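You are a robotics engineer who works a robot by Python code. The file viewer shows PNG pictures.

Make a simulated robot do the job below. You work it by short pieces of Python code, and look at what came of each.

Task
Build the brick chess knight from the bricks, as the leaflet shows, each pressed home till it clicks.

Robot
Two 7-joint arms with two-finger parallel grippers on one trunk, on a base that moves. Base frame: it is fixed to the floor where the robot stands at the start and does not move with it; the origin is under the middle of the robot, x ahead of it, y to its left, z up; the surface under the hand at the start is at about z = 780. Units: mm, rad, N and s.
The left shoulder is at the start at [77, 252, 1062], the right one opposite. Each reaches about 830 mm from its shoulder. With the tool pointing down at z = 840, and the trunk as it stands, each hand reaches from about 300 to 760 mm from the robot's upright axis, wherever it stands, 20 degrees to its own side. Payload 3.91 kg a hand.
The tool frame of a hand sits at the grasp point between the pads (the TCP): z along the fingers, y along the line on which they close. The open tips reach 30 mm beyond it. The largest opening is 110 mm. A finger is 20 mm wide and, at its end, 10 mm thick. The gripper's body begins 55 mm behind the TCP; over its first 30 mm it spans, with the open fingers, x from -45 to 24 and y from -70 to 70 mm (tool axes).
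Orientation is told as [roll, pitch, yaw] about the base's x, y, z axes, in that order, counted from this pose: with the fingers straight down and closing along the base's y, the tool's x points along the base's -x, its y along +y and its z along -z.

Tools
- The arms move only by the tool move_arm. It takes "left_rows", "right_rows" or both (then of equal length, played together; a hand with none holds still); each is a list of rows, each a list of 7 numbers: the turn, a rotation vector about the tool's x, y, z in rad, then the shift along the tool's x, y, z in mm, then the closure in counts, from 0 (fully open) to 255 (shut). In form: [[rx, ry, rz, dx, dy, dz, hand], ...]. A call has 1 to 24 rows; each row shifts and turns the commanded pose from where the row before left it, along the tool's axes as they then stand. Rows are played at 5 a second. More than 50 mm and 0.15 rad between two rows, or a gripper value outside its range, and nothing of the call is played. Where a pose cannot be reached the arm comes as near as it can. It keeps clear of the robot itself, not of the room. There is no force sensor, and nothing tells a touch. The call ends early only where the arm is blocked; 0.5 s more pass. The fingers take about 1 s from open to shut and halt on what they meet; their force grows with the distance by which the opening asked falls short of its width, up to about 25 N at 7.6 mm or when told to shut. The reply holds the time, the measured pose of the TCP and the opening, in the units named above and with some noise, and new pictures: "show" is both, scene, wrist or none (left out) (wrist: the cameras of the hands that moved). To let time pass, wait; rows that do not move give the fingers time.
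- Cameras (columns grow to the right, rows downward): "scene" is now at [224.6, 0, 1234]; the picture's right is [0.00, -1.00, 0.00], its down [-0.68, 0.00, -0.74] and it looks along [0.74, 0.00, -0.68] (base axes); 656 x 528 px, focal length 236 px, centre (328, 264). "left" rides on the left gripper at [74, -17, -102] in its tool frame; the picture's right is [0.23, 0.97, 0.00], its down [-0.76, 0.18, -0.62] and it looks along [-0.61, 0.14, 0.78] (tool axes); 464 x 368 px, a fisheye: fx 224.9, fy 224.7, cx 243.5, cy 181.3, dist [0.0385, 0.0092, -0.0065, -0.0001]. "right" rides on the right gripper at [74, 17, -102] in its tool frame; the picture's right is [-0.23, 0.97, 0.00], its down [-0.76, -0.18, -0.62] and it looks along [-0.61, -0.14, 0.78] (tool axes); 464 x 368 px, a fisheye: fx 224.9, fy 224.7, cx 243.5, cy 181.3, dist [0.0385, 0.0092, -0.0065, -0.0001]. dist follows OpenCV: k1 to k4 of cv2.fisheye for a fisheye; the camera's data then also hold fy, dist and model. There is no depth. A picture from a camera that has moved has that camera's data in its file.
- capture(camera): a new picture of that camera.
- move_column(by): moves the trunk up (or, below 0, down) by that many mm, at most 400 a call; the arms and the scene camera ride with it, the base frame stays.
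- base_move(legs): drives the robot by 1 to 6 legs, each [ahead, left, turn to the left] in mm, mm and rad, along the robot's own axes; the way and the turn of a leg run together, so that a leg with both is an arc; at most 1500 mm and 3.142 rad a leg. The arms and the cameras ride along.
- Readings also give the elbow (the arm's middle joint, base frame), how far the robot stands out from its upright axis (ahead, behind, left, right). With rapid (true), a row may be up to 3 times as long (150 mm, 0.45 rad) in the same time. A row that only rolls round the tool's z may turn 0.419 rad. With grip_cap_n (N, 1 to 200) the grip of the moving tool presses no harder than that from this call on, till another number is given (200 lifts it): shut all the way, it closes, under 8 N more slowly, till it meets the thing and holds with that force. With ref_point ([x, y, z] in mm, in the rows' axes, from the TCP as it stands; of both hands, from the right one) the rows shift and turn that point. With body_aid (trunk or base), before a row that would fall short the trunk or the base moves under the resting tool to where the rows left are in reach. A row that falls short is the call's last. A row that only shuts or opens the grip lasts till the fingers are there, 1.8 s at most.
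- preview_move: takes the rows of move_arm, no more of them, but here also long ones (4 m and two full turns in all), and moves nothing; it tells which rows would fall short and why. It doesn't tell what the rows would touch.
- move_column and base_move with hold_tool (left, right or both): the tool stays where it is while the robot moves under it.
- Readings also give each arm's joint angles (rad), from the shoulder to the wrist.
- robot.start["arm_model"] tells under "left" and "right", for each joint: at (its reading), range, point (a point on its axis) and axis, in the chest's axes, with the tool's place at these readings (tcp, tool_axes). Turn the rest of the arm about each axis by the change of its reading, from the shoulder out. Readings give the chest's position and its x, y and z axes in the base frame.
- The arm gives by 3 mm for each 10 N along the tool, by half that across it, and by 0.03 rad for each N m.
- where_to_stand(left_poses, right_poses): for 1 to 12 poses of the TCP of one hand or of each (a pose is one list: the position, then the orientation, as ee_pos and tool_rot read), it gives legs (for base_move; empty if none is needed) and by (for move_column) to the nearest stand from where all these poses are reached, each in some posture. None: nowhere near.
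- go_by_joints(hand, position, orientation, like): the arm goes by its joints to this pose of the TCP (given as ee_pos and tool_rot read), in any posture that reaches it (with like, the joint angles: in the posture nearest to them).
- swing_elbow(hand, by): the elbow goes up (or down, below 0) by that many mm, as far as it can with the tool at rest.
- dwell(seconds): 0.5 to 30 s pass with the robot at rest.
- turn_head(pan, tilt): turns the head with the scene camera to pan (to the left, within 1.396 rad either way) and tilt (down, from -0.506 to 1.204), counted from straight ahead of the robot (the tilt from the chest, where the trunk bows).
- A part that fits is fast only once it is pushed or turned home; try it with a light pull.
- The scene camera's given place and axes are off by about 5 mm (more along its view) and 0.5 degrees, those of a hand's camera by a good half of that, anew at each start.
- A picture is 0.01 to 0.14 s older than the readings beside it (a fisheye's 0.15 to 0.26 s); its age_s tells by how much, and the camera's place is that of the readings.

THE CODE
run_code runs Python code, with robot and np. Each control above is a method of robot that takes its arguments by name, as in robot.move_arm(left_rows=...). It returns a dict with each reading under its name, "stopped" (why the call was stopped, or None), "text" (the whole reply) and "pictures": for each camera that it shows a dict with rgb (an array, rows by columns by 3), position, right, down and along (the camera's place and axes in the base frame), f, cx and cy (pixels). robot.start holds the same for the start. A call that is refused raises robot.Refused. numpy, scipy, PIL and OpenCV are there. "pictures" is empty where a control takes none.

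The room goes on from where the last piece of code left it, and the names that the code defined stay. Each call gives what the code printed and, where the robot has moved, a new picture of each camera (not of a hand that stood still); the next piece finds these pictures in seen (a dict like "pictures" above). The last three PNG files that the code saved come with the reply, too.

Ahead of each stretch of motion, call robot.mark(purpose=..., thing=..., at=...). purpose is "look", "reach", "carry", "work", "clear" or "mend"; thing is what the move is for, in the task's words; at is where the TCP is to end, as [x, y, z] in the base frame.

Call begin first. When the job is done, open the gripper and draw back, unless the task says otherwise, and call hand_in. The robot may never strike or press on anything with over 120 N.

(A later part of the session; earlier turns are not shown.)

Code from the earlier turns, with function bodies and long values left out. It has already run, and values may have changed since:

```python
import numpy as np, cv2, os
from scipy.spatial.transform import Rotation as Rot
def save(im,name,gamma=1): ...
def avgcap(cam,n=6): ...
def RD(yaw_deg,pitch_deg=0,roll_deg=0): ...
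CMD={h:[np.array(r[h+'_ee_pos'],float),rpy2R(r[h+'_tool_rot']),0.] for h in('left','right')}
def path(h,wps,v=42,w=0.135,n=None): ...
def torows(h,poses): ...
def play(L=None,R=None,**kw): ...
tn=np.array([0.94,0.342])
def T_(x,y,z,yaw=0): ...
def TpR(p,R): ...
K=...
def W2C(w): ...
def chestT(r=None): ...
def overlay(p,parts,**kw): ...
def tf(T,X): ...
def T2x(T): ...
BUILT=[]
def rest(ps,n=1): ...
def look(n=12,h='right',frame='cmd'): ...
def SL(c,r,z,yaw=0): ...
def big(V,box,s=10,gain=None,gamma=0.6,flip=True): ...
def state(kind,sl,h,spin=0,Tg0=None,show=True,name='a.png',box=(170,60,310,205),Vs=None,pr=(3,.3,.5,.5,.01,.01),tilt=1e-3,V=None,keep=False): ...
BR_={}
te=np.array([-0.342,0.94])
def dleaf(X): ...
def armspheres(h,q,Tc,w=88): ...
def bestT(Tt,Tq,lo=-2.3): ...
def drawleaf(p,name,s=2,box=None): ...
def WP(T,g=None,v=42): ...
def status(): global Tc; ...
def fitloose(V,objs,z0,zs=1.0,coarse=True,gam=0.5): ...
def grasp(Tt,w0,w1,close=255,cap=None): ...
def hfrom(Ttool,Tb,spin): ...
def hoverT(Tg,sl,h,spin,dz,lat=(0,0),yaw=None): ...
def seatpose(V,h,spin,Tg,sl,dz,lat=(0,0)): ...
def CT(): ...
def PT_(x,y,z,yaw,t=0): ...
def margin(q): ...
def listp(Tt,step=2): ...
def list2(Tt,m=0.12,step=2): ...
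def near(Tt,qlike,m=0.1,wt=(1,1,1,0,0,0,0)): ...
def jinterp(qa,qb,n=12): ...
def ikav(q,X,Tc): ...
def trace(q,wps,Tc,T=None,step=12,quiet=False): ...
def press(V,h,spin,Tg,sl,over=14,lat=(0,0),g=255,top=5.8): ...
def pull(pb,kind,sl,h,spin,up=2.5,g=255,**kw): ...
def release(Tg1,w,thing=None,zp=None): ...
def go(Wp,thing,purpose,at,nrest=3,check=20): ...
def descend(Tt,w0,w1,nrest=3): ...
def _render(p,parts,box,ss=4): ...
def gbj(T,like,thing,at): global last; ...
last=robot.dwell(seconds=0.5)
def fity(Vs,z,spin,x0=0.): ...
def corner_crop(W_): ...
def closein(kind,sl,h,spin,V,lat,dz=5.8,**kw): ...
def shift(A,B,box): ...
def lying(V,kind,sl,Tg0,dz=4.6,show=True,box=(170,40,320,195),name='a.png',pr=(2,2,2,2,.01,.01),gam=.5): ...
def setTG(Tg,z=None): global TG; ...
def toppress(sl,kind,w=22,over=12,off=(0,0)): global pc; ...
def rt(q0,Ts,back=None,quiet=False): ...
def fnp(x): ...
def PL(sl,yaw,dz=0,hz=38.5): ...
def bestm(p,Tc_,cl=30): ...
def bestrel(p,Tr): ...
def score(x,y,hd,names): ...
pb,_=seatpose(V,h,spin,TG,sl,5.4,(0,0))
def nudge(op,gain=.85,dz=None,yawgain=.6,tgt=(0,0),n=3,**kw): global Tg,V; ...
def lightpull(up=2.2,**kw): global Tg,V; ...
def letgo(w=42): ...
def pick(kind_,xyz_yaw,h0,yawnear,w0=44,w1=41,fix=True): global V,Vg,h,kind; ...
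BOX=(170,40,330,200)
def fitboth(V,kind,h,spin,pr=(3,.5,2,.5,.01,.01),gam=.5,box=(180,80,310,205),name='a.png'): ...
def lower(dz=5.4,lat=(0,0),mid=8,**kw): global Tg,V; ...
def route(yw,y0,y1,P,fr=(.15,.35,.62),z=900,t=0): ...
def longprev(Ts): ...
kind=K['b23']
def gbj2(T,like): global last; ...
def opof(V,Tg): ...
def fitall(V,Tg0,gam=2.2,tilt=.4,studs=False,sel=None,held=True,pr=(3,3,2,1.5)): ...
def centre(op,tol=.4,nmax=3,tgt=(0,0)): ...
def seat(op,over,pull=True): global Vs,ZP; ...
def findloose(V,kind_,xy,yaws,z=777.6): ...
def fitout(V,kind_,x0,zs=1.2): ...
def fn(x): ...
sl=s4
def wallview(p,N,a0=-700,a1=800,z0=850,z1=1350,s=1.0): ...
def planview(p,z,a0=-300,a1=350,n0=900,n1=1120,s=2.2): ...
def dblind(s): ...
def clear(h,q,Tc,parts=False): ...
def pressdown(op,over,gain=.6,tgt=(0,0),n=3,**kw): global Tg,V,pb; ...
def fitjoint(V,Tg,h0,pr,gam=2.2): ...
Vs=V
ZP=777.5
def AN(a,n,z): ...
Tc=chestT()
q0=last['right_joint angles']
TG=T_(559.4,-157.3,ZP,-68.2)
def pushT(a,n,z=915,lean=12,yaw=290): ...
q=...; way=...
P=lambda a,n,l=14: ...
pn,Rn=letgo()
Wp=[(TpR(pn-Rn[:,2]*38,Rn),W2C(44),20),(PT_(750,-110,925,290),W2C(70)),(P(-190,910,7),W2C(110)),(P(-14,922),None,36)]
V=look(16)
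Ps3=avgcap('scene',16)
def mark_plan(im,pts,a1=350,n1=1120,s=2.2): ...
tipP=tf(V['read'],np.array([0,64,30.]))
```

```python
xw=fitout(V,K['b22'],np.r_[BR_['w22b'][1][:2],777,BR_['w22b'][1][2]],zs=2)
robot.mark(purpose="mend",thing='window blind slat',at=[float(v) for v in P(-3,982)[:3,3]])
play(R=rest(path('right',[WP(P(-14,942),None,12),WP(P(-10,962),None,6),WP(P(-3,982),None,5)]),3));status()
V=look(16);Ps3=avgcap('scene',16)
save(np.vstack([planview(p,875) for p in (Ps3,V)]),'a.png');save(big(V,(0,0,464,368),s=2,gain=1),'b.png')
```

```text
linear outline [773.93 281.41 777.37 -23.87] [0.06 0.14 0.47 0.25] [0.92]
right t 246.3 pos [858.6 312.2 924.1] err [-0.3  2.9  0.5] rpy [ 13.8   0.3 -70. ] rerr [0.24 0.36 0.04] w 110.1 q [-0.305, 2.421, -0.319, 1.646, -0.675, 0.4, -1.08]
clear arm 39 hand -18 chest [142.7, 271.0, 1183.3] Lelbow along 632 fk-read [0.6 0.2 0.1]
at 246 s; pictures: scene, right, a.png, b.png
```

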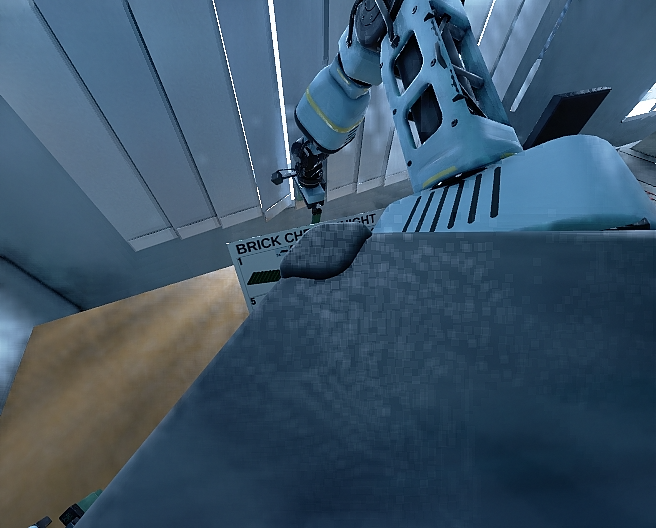

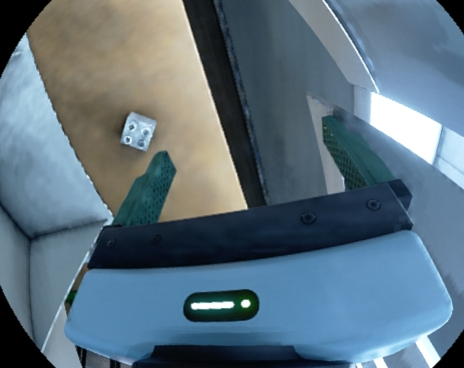

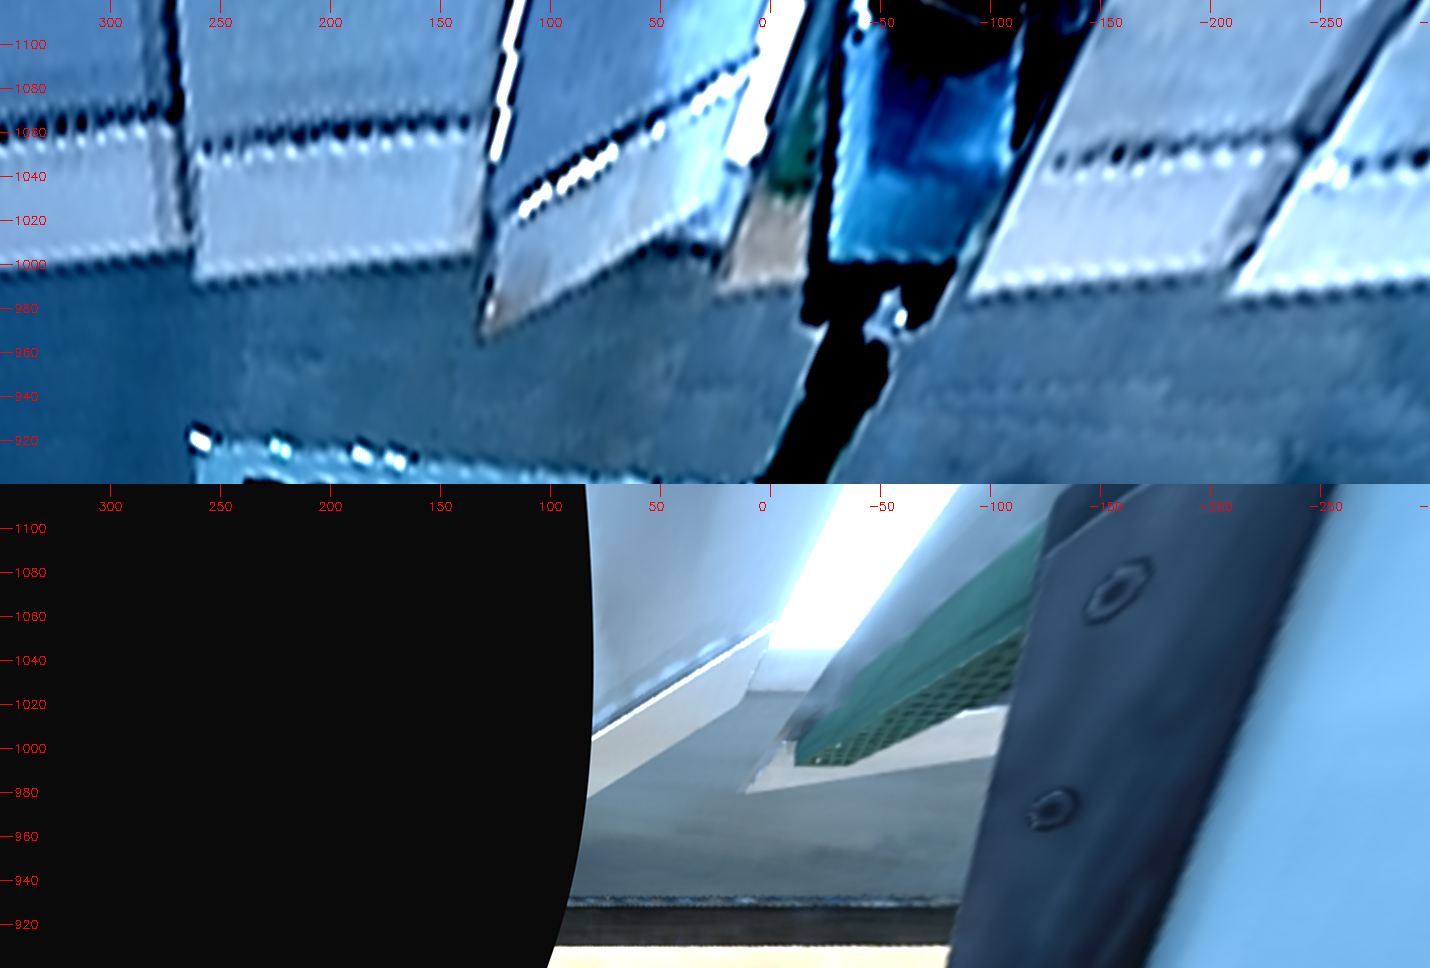

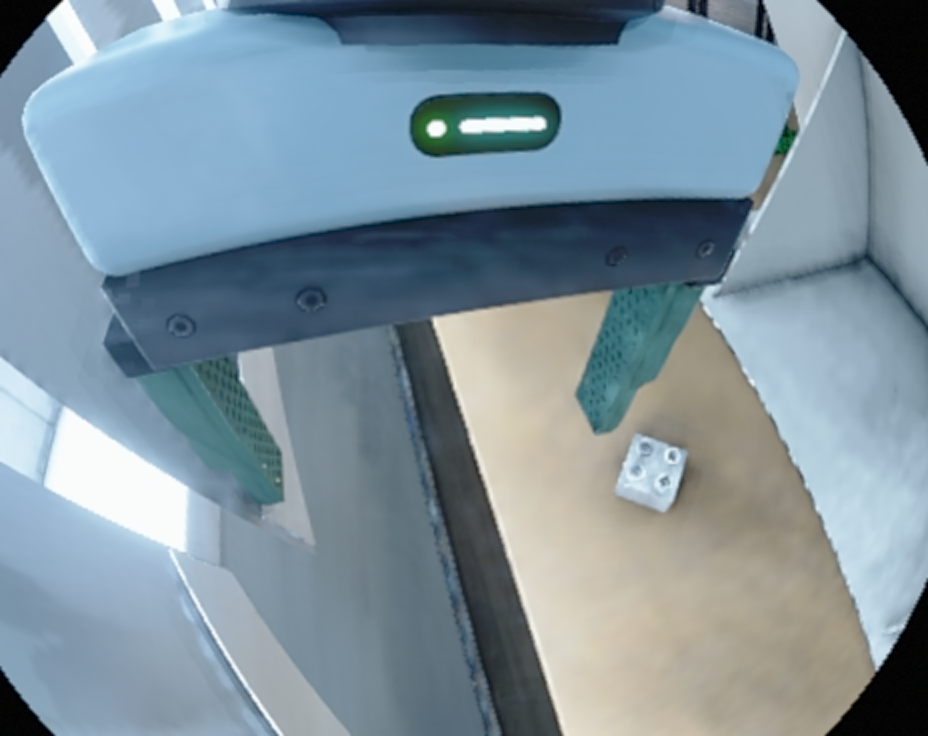

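```python
W=[(P(-3,940),None,20),(P(20,928),None,26),(P(92,928),None,36),(P(105,946),None,14),(P(109,965),None,6),(P(115,984),None,5)]
q=trace(last['right_joint angles'],[w[0] for w in W],Tc,quiet=True);print(np.round(trace.worst,2))
Rp=path('right',[WP(*w) for w in W]);o=robot.preview_move(right_rows=torows('right',Rp));print(o['text'],len(Rp))
if 'every row' in o['text']:
    robot.mark(purpose="mend",thing='window blind slat',at=[float(v) for v in P(115,984)[:3,3]])
    play(R=rest(Rp,3));status()
    V=look(16);Ps3=avgcap('scene',16)
    save(np.vstack([planview(p,875) for p in (Ps3,V)]),'a.png')
```

```text
[-17.7    0.13   0.     0.1    0.32]
every row is in reach 17
right t 250.4 pos [819.5 421.8 925.6] err [-1.   0.9  2. ] rpy [ 13.8   0.3 -70. ] rerr [0.24 0.36 0.04] w 110.1 q [-0.466, 2.354, 0.168, 1.595, -1.203, 0.67, -0.52]
clear arm 38 hand -19 chest [142.7, 271.2, 1183.0] Lelbow along 633 fk-read [1.3 1.4 0.2]
at 250 s; pictures: scene, right, a.png
```

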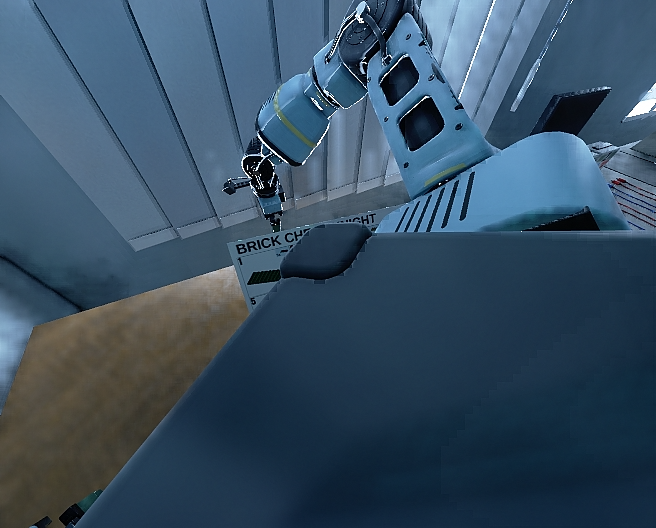

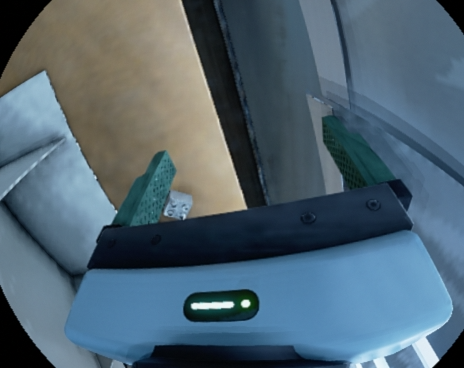

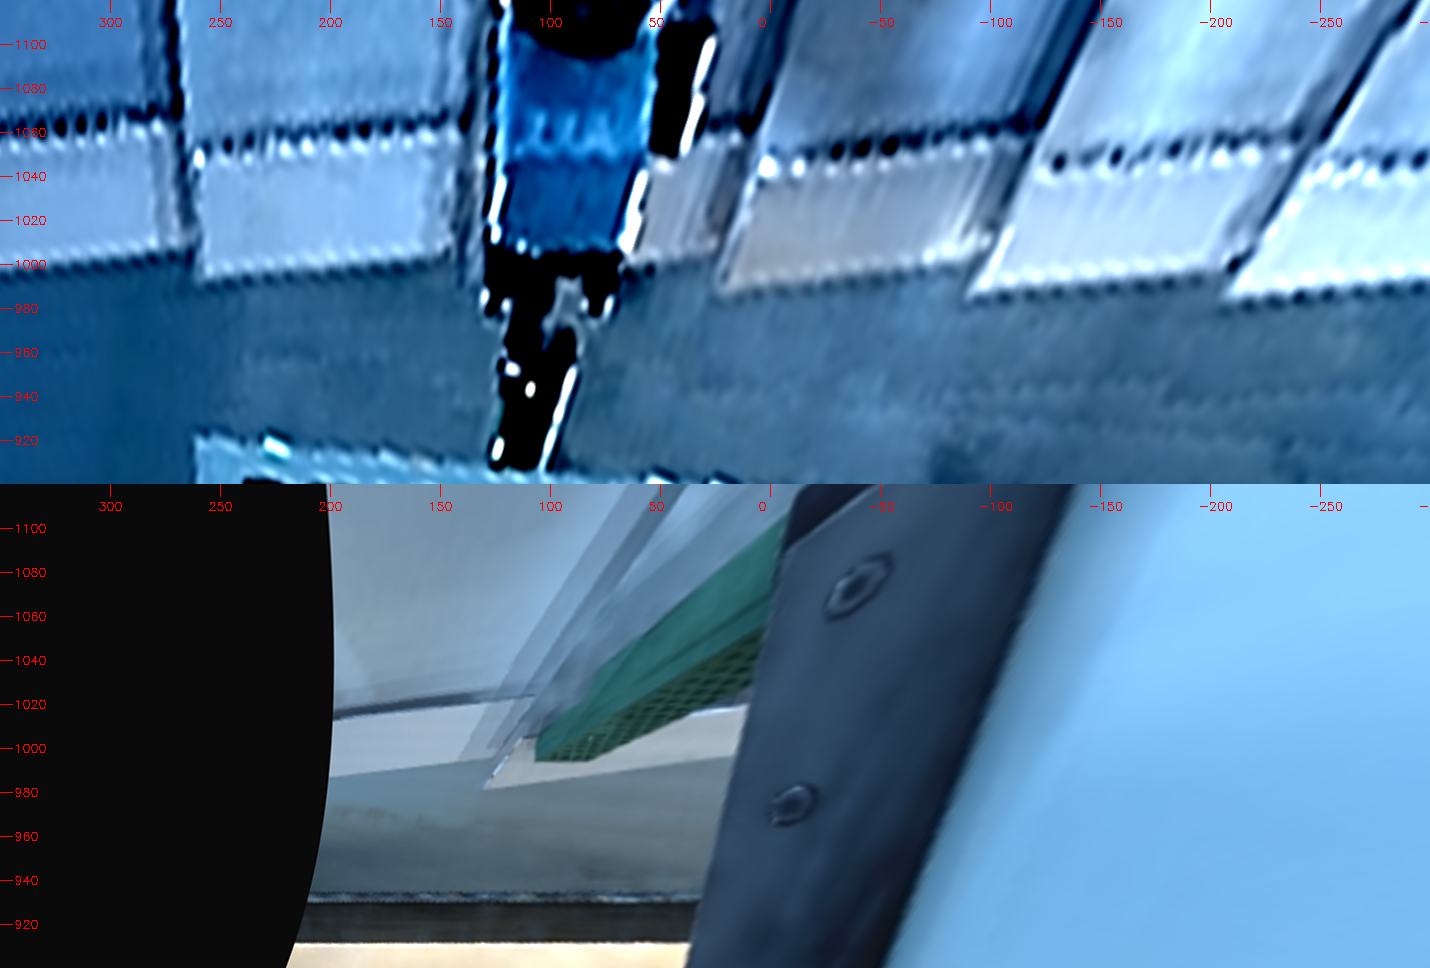

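```python
def dblind(s):
    return np.hypot(np.maximum(978.-s[:,:2]@tn,0),np.maximum(868-s[:,2],0))-s[:,3]
THING='white 2x2 brick'
robot.mark(purpose='clear',thing='window blind slat',at=[float(v) for v in P(112,935)[:3,3]])
play(R=path('right',[WP(P(112,935),W2C(90),25)]),quiet=True)
ok=go([(PT_(774,281.4,864,246),W2C(48),36)],THING,'reach',[774,281.4,816])
V=look(20);d=V['read'][:3,3]-V['cmd'][:3,3]
x,ims=fitloose(V,[(K['b22'],xw[[0,1,3]])],777.1-d[2],zs=1.2)
xo=fitout(V,K['b22'],[x[1],x[2],777.1-d[2],x[3]])
save(overlay(V,[('o',K['b22'],T_(*xo))],s=8),'a.png')
s5=SL(3.5,2.5,70.4)
trace(last['right_joint angles'],[PT_(774,281.4,816,246),PT_(774,281.4,866,246),PT_(835,80,915,195),PT_(755,-80,930,155),PL(s5,112,42),PL(s5,112)],Tc)
```

```text
sim worst clear 47 margin 0.25 err 0.000 dq 0.04 q6min 0.65 [-0.27  2.11 -0.14  1.8  -1.2   0.68  0.06]
right t 253.2 pos [773.4 283.3 865.6] err [-0.6  1.9  1.6] rpy [  -0.1    0.1 -114.1] rerr [ 0.15  0.06 -0.08] w 48.4 q [-0.264, 2.103, -0.133, 1.799, -1.196, 0.686, 0.056]
clear arm 53 hand 54 chest [142.8, 270.9, 1181.0] Lelbow along 631 fk-read [ 0.5 -1.  -1.3]
outline [[771.3, 281.7, -22.6]] | studs z 777.06(0.88) [[771.77, 282.29, -22.6]] [0.7]
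linear outline [771.09 281.08 773.86 -22.71] [0.12 0.12 0.35 0.21] [0.87]
  to [774. 281. 816.] arm 35 hand 54 j2 0.47 err 0.000 dq 0.06 [-0.48  2.1  -0.03  1.73 -1.23  0.59  0.08] E [ 688.  122. 1256.]
  to [774. 281. 866.] arm 39 hand 54 j2 0.47 err 0.000 dq 0.06 [-0.25  2.1  -0.14  1.8  -1.2   0.69  0.06] E [ 676.  100. 1286.]
  to [835.  80. 915.] arm 54 hand 47 j2 0.45 err 0.000 dq 0.06 [ 0.37  2.11 -0.96  1.64 -0.79  0.71  0.16] E [ 628.   10. 1323.]
  to [755. -80. 930.] arm 71 hand 59 j2 0.28 err 0.000 dq 0.05 [ 0.65  2.28 -1.57  1.75 -0.47  0.58  0.27] E [ 569.  -35. 1362.]
  to [ 553. -142.  928.] arm 104 hand 68 j2 0.13 err 0.000 dq 0.10 [ 0.59  2.44 -2.11  2.17  0.58  0.31 -0.34] E [ 532.  -25. 1403.]
  to [ 553. -142.  886.] arm 177 hand 117 j2 0.16 err 0.000 dq 0.05 [ 0.72  2.35 -2.16  2.14  0.6   0.2  -0.37] E [ 535.  -56. 1372.]
at 253 s; pictures: scene, right, a.png
```

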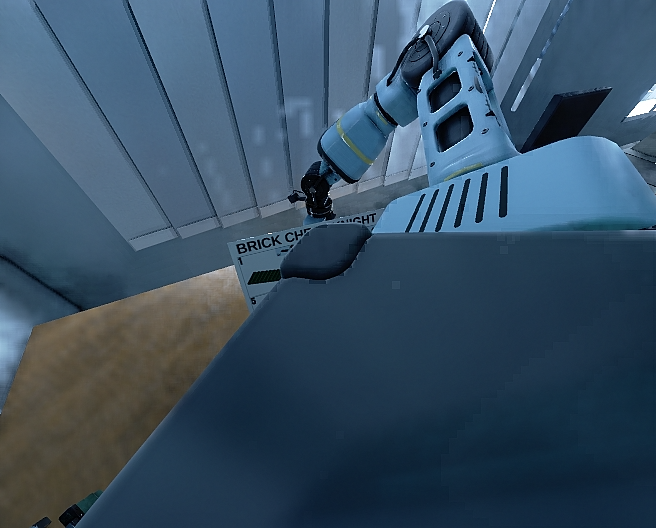

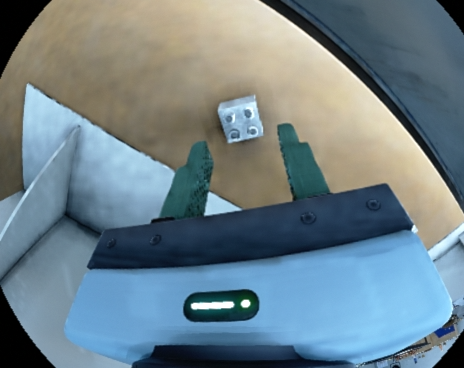

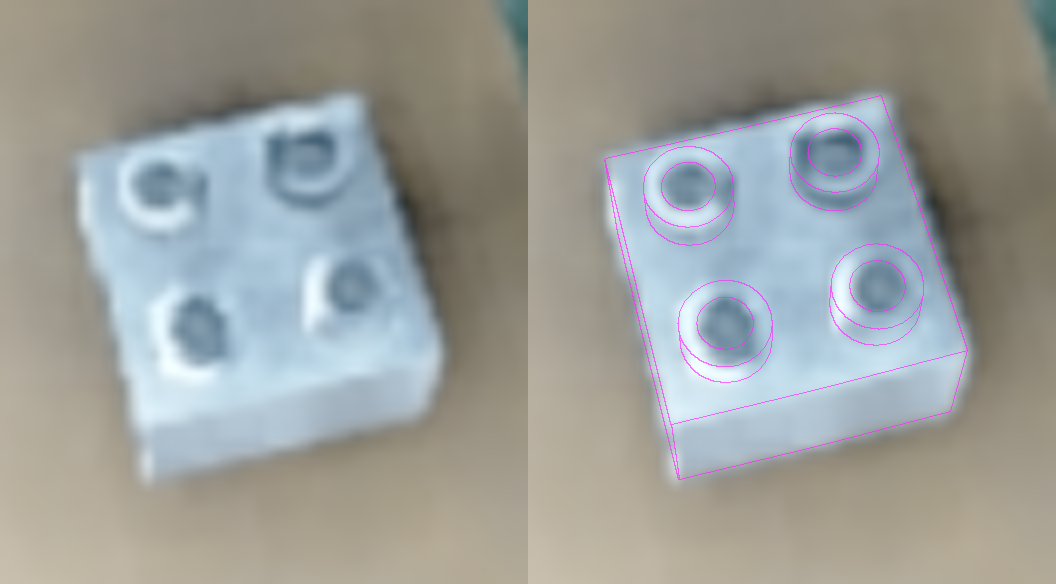

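```python
spin=0
hh,hb=pick(K['b22'],(771.4,281.8,775.8,-22.7-90),[0,-.35,38.5,0,0,0],247)
print('h z by reading',V['read'][2,3]-777.1)
h=np.array([hb[0],-.35,hb[2],0,0,0]);sl=s5
Th_=hoverT(TG,sl,h,spin,13,yaw=112)
pn=CMD['right'][0].copy()
Wp=[(TpR(pn+[0,0,50],CMD['right'][1]),255,25),(PT_(835,80,915,195),None),(PT_(755,-80,932,155),None),(T_(0,0,30)@Th_,None),(Th_,None,16)]
if V['w']>29:
    ok=go(Wp,THING,'carry',hoverT(TG,sl,h,spin,0,yaw=112)[:3,3])
    V=look(20)
    hh,hb=fitboth(V,kind,h,spin,pr=(3,.5,2,.5,.01,.01),name='b.png')
    V,h_,Tg,op=state(kind,sl,h,spin,keep=True,box=BOX,V=V,name='c.png')
```

```text
right t 254.3 pos [770.9 285.3 815.5] err [-0.8  3.6  1.2] rpy [  -0.2   -0.1 -112.9] rerr [-0.04  0.2  -0.23] w 41.1 q [-0.494, 2.101, -0.019, 1.735, -1.23, 0.592, 0.068]
right t 255.2 pos [770.9 285.4 815.6] err [-0.8  3.7  1.3] rpy [  -0.1   -0.1 -112.9] rerr [-0.03  0.08 -0.23] w 30.6 q [-0.494, 2.101, -0.019, 1.735, -1.23, 0.592, 0.068]
clear arm 34 hand 56 chest [142.7, 271.0, 1181.0] Lelbow along 632 fk-read [ 0.8 -2.2 -0.7]
studs [ 0.3  -0.45 38.69 -0.83] [0.57 0.21 1.02 0.42] [0.58] outline [-0.08 -0.49 39.22 -0.55] [0.3  0.12 0.58 0.31] [0.69]
h z by reading 38.5
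sim worst clear 37 margin 0.12 err 0.000 dq 0.10 q6min 0.24 [ 0.67  2.37 -2.14  2.15  0.62  0.24 -0.38]
right t 260.4 pos [ 553.5 -140.5  899.3] err [ 0.3  2.2 -0.8] rpy [  0.1  -0.2 111.9] rerr [0.19 0.14 0.1 ] w 30.2 q [0.85, 2.456, -2.155, 2.147, -0.232, 0.204, 0.407]
clear arm 180 hand 118 chest [142.8, 271.0, 1181.0] Lelbow along 632 fk-read [ 1.  -0.6 -0.7]
studs [ 2.03 -0.3  35.78  0.34] [0.58 0.13 0.95 0.37] [0.58] outline [ 0.03 -0.57 38.48  0.17] [0.19 0.08 0.39 0.22] [0.85]
held [-0.08 -0.35 39.22  0.    0.    0.  ] None plate [ 560.04 -154.08  778.39  -68.39   -0.      0.  ] [0.72] 
  OFFSET (plate axes) [ 2.75 -1.83 12.11  0.19] read-cmd [ 0.3  2.2 -0.8]
at 260 s; pictures: scene, right, a.png, b.png, c.png
```

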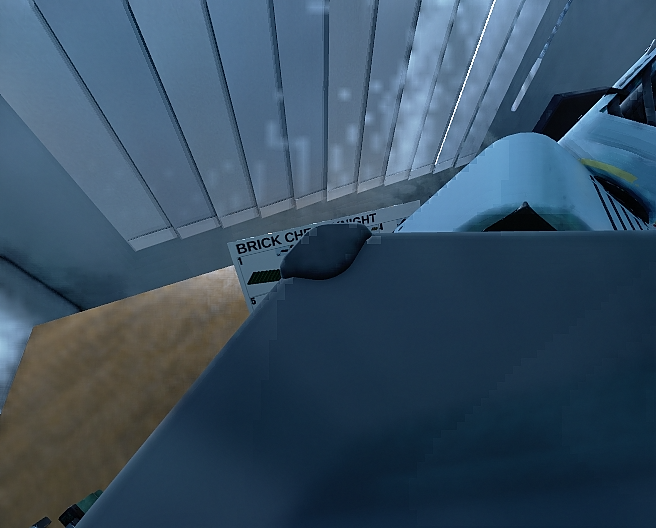

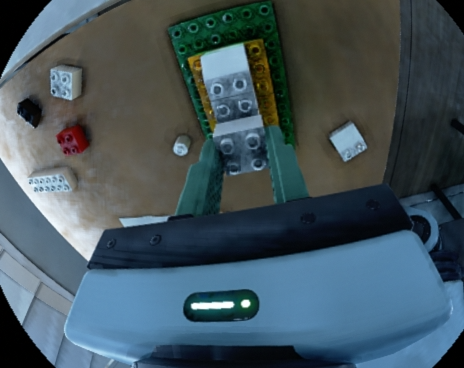

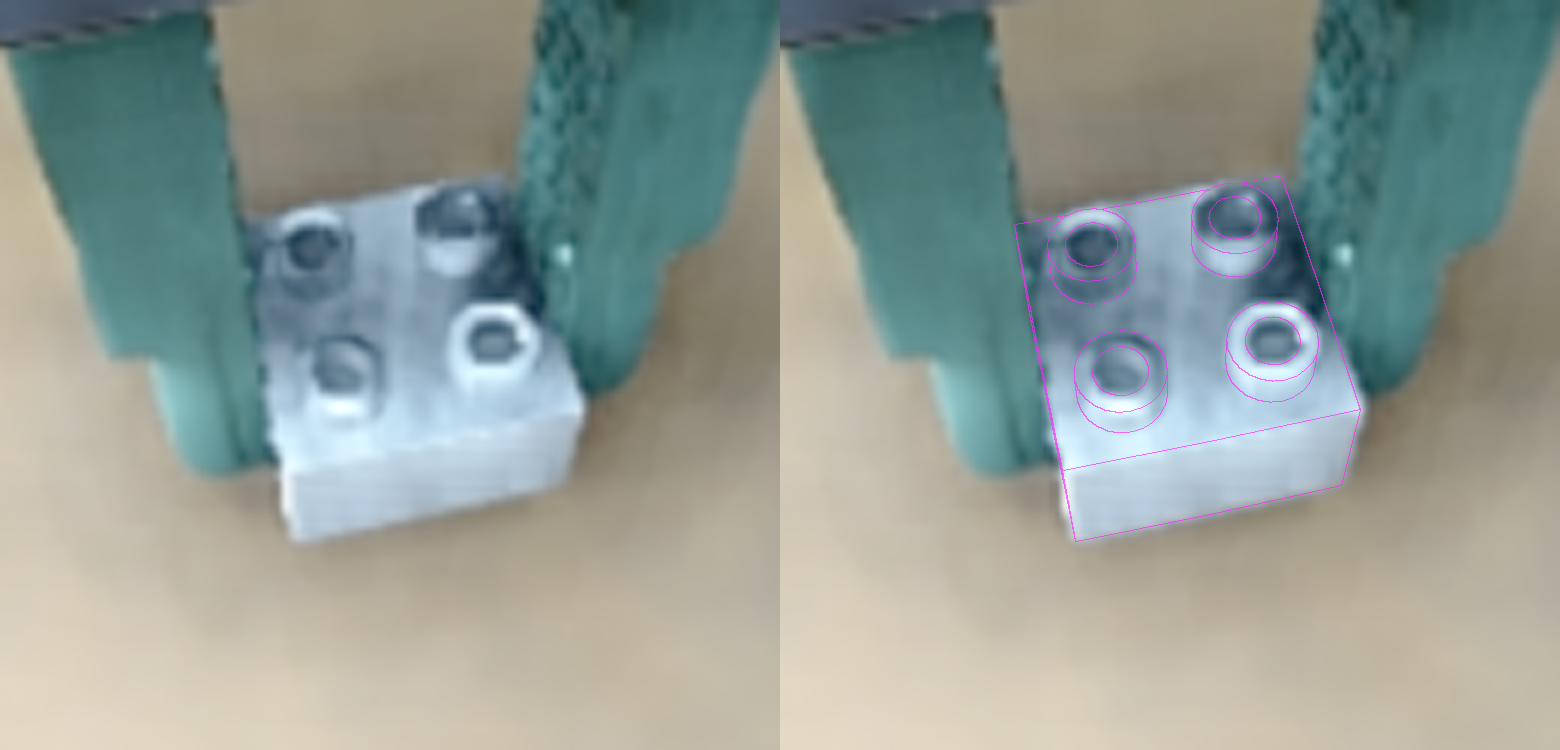

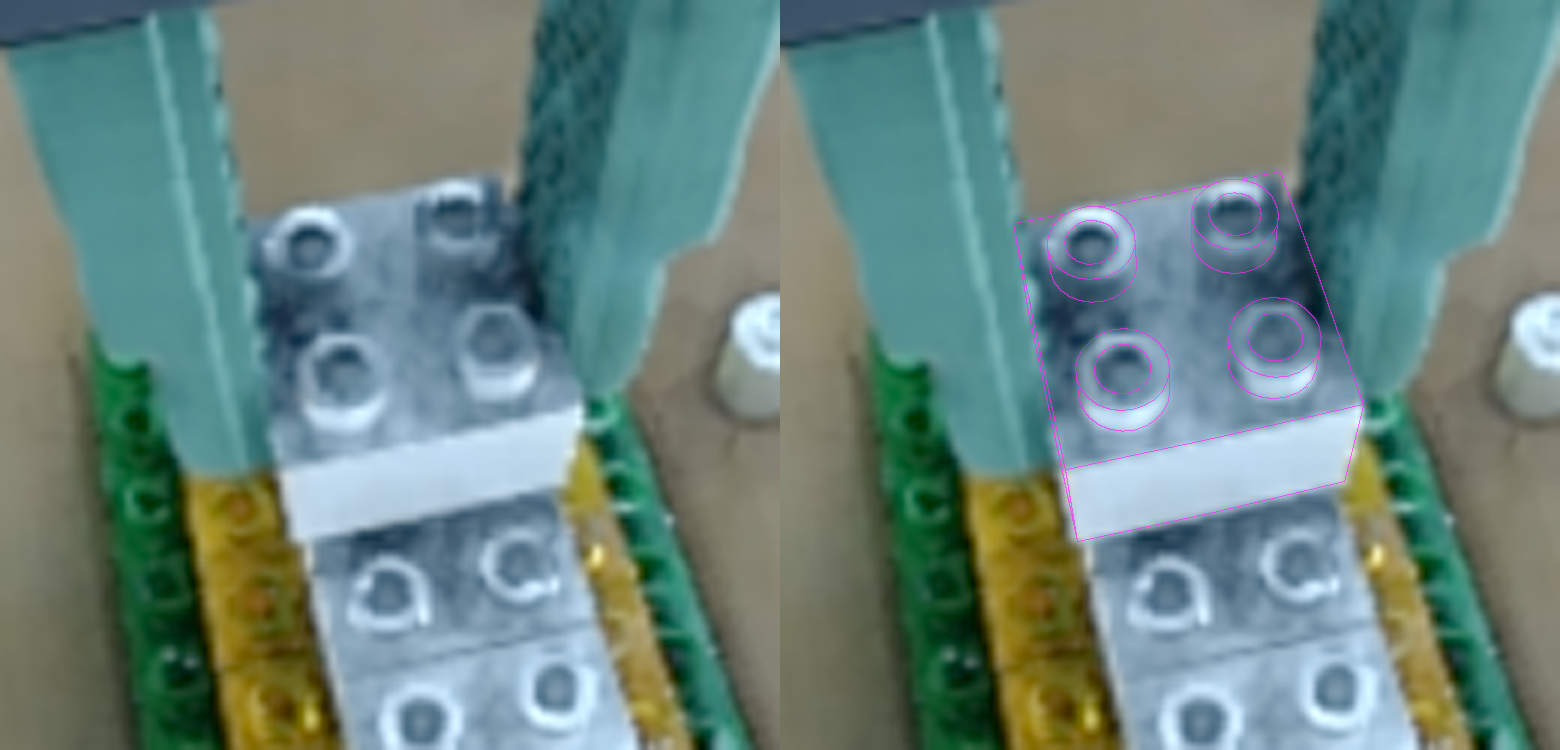

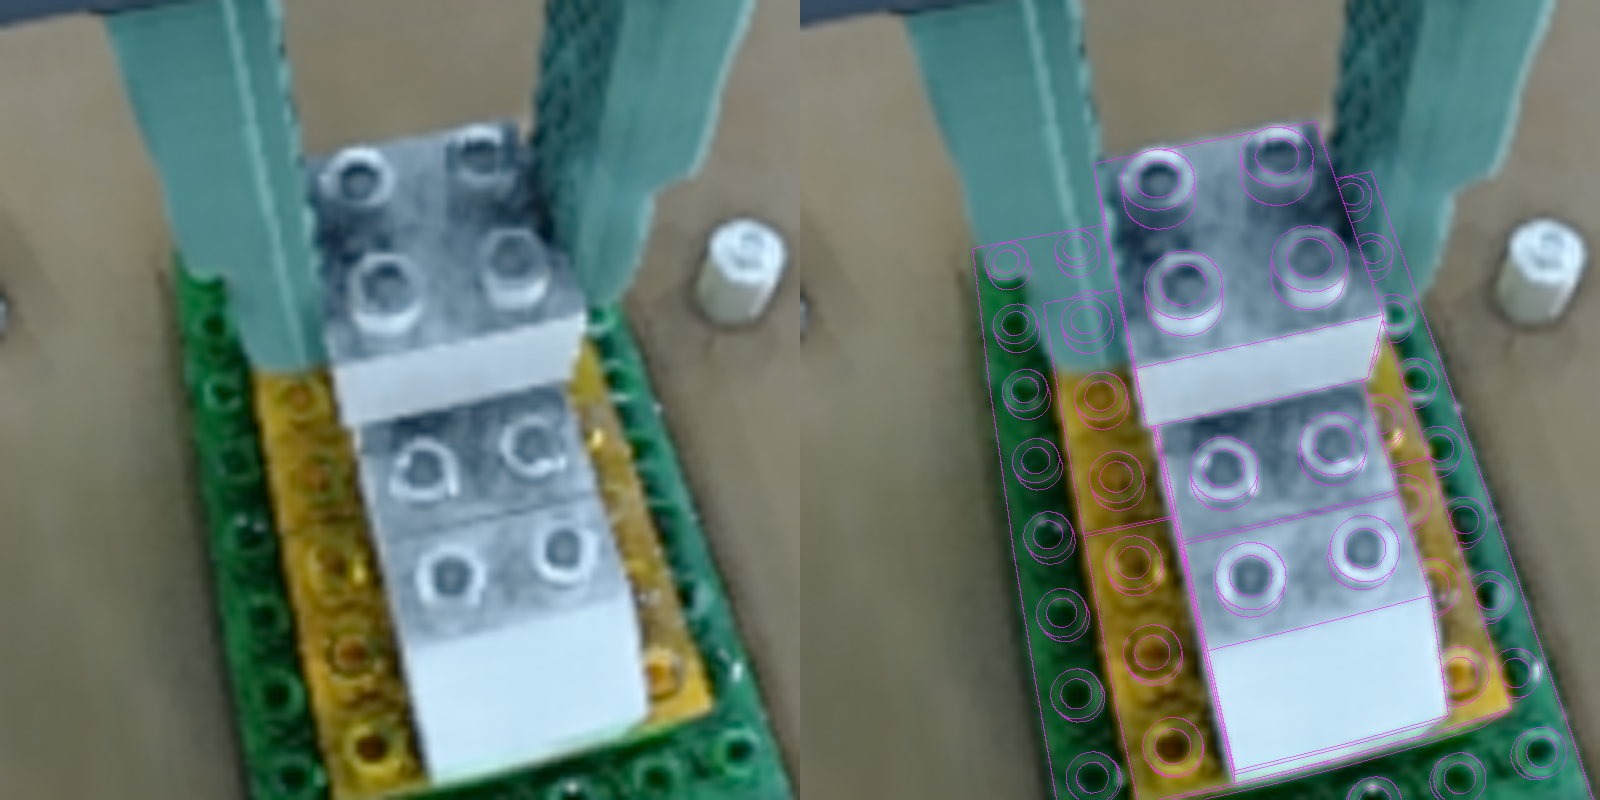

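```python
def setdown(over,lat=(0,0),tgt=(.15,0),tol=.45,pull=True):
    global ZP,Vs
    op=lower(5.6,np.add(lat,tgt))
    op,ok=centre(op,tol=.6,tgt=tgt)
    if not ok: print('NOT CENTRED');return op
    ZP=Tg[2,3];op=nudge(op,gain=.7,dz=2.8,tgt=tgt,yawgain=.4)
    if np.abs(op[:2]-tgt).max()>tol: print('DRIFTED');return op
    return presspull(op,over,pull)
def presspull(op,over,pull=True):
    global Vs
    Vs=V;o2=op.copy();o2[2]=opof(V,T_(Tg[0,3],Tg[1,3],ZP,T2x(Tg)[3]))[2]
    op=pressdown(o2,over,gain=0)
    if abs(op[2])<1.3 and pull: op=lightpull(name='b.png')
    return op
h=np.array([0.1,-0.45,38.5,0.1,0,0])
ZP=778.2;print(setTG(Tg))
op=setdown(9)
```

```text
[ 560.04 -154.03  778.2   -68.39]
right t 261.5 pos [ 553.1 -138.1  892.5] err [-0.6  1.3 -0.2] rpy [  0.1  -0.2 111.4] rerr [ 0.19  0.14 -0.13] w 30.2 q [0.853, 2.436, -2.159, 2.15, -0.223, 0.183, 0.415]
held [ 0.1  -0.45 38.5   0.1   0.    0.  ] None plate [ 560.38 -154.03  779.07  -68.22   -0.      0.  ] [0.75] 
  OFFSET (plate axes) [ 0.02 -0.27  4.73 -0.17] read-cmd [-0.6  1.3 -0.2]
right t 262.4 pos [ 553.9 -137.   891.8] err [-0.1  2.4  1. ] rpy [  0.1  -0.2 111.4] rerr [ 0.19  0.14 -0.2 ] w 30.2 q [0.855, 2.431, -2.161, 2.149, -0.223, 0.18, 0.415]
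held [ 0.1  -0.45 38.5   0.1   0.    0.  ] None plate [ 560.65 -153.9   777.37  -68.17   -0.      0.  ] [0.7] 
  OFFSET (plate axes) [ 0.13 -0.36  4.5  -0.15] read-cmd [-0.1  2.4  1. ]
right t 263.9 pos [ 554.1 -138.2  885.3] err [0.1 1.2 6.3] rpy [ -0.1   0.  111.5] rerr [ 0.02 -0.05 -0.08] w 30.2 q [0.871, 2.416, -2.173, 2.142, -0.223, 0.166, 0.412]
held [ 0.1  -0.45 38.5   0.1   0.    0.  ] None plate [ 560.31 -154.35  771.48  -68.26   -0.      0.  ] [0.71] 
  OFFSET (plate axes) [-0.16  0.09 -1.41 -0.06] read-cmd [0.1 1.2 6.3]
studs [ 1.02 -0.44 37.16  0.51] [0.6  0.14 0.94 0.41] [0.56] outline [-0.67 -0.69 39.26  0.33] [0.21 0.08 0.42 0.3 ] [0.68]
w 30.2
at 264 s; pictures: scene, right, a.png
```

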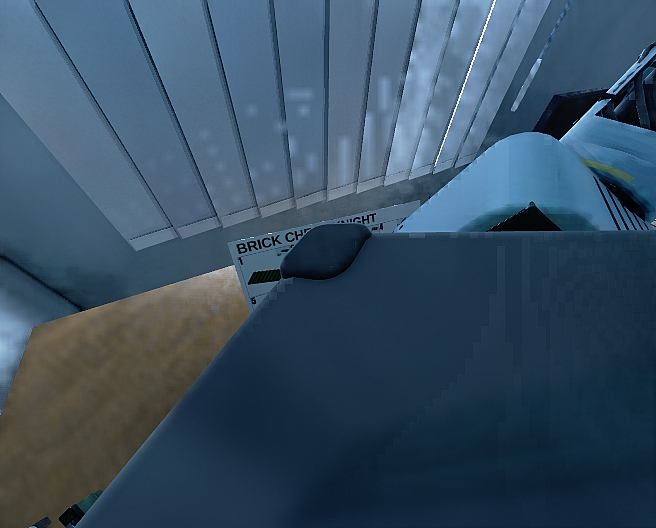

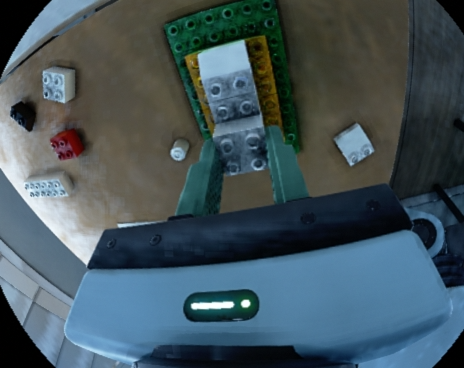

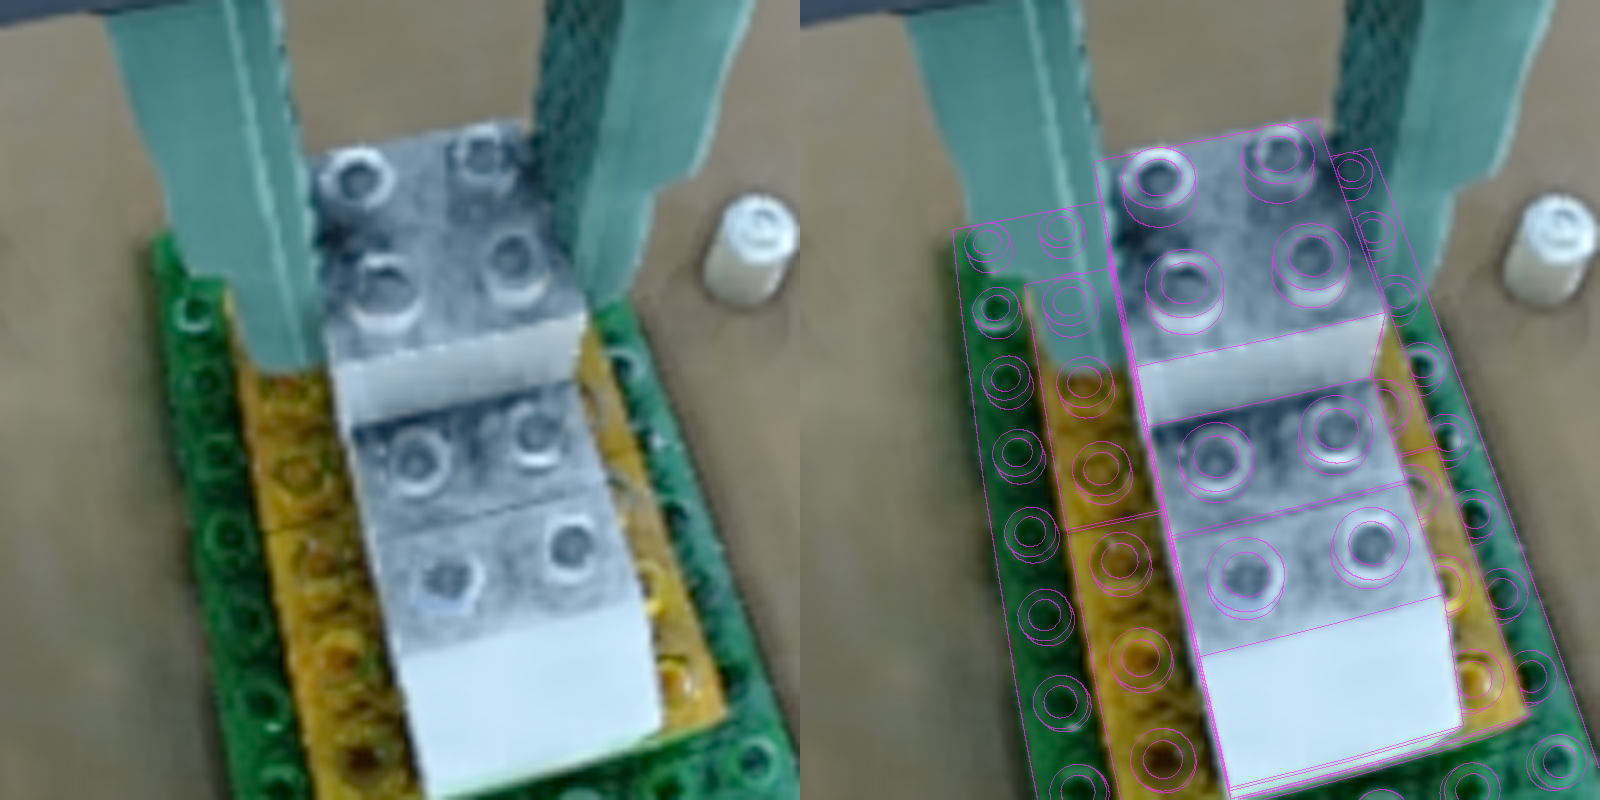

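```python
pb=pb-[0,0,1.1];ZP=778.3
op=lightpull()
x,im1=findloose(V,K['sl'],BR_['ws2'][1][:2],[-40],z=778.3)
s6=SL(5.5,2.5,70.4,0)
Tc=chestT()
trace(last['right_joint angles'],[T_(0,0,35)@CT(),PT_(*x[:2],868,139.5),PT_(*x[:2],816,139.5),PT_(*x[:2],870,139.5),PT_(490,-140,925,128),PL(s6,112,42),PL(s6,112)],Tc)
```

```text
held [ 0.1  -0.45 38.5   0.1   0.    0.  ] None plate [ 560.37 -154.34  781.44  -68.32   -0.      0.  ] [0.71] 
  OFFSET (plate axes) [-0.18  0.01 -1.27 -0.  ] read-cmd [ 1.1  1.7 -0.2]
build lifted by 3.1
[(0.97, [429.0, -123.1, -41.3])]
  to [ 554. -139.  924.] arm 181 hand 119 j2 0.06 err 0.000 dq 0.08 [ 0.76  2.51 -2.12  2.17 -0.05  0.25  0.25] E [ 494.  -53. 1404.]
  to [ 429. -123.  868.] arm 191 hand 124 j2 0.00 err 0.000 dq 0.13 [ 1.08  2.56 -2.56  2.35 -0.05 -0.07 -0.58] E [ 428. -114. 1367.]
  to [ 429. -123.  816.] arm 182 hand 92 j3 0.00 err 0.077 dq 0.08 [ 1.25  2.44 -2.57  2.27 -0.25 -0.17 -0.36] E [ 450. -139. 1316.]
  to [ 429. -123.  870.] arm 195 hand 105 j3 0.00 err 0.056 dq 0.09 [ 1.06  2.54 -2.56  2.35 -0.53 -0.07 -0.09] E [ 438. -110. 1368.]
  to [ 490. -140.  925.] arm 222 hand 142 j2 0.00 err 0.019 dq 0.18 [ 0.81  2.57 -2.3   2.28  0.18  0.18 -0.43] E [ 468.  -61. 1410.]
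  to [ 566. -169.  929.] arm 204 hand 144 j2 0.03 err 0.000 dq 0.12 [ 0.53  2.37 -2.13  2.06  0.69  0.43 -0.43] E [ 554.  -20. 1389.]
  to [ 566. -169.  887.] arm 190 hand 140 j2 0.23 err 0.000 dq 0.04 [ 0.65  2.28 -2.17  2.03  0.73  0.32 -0.47] E [ 556.  -48. 1361.]
at 265 s; pictures: scene, right, a.png
```

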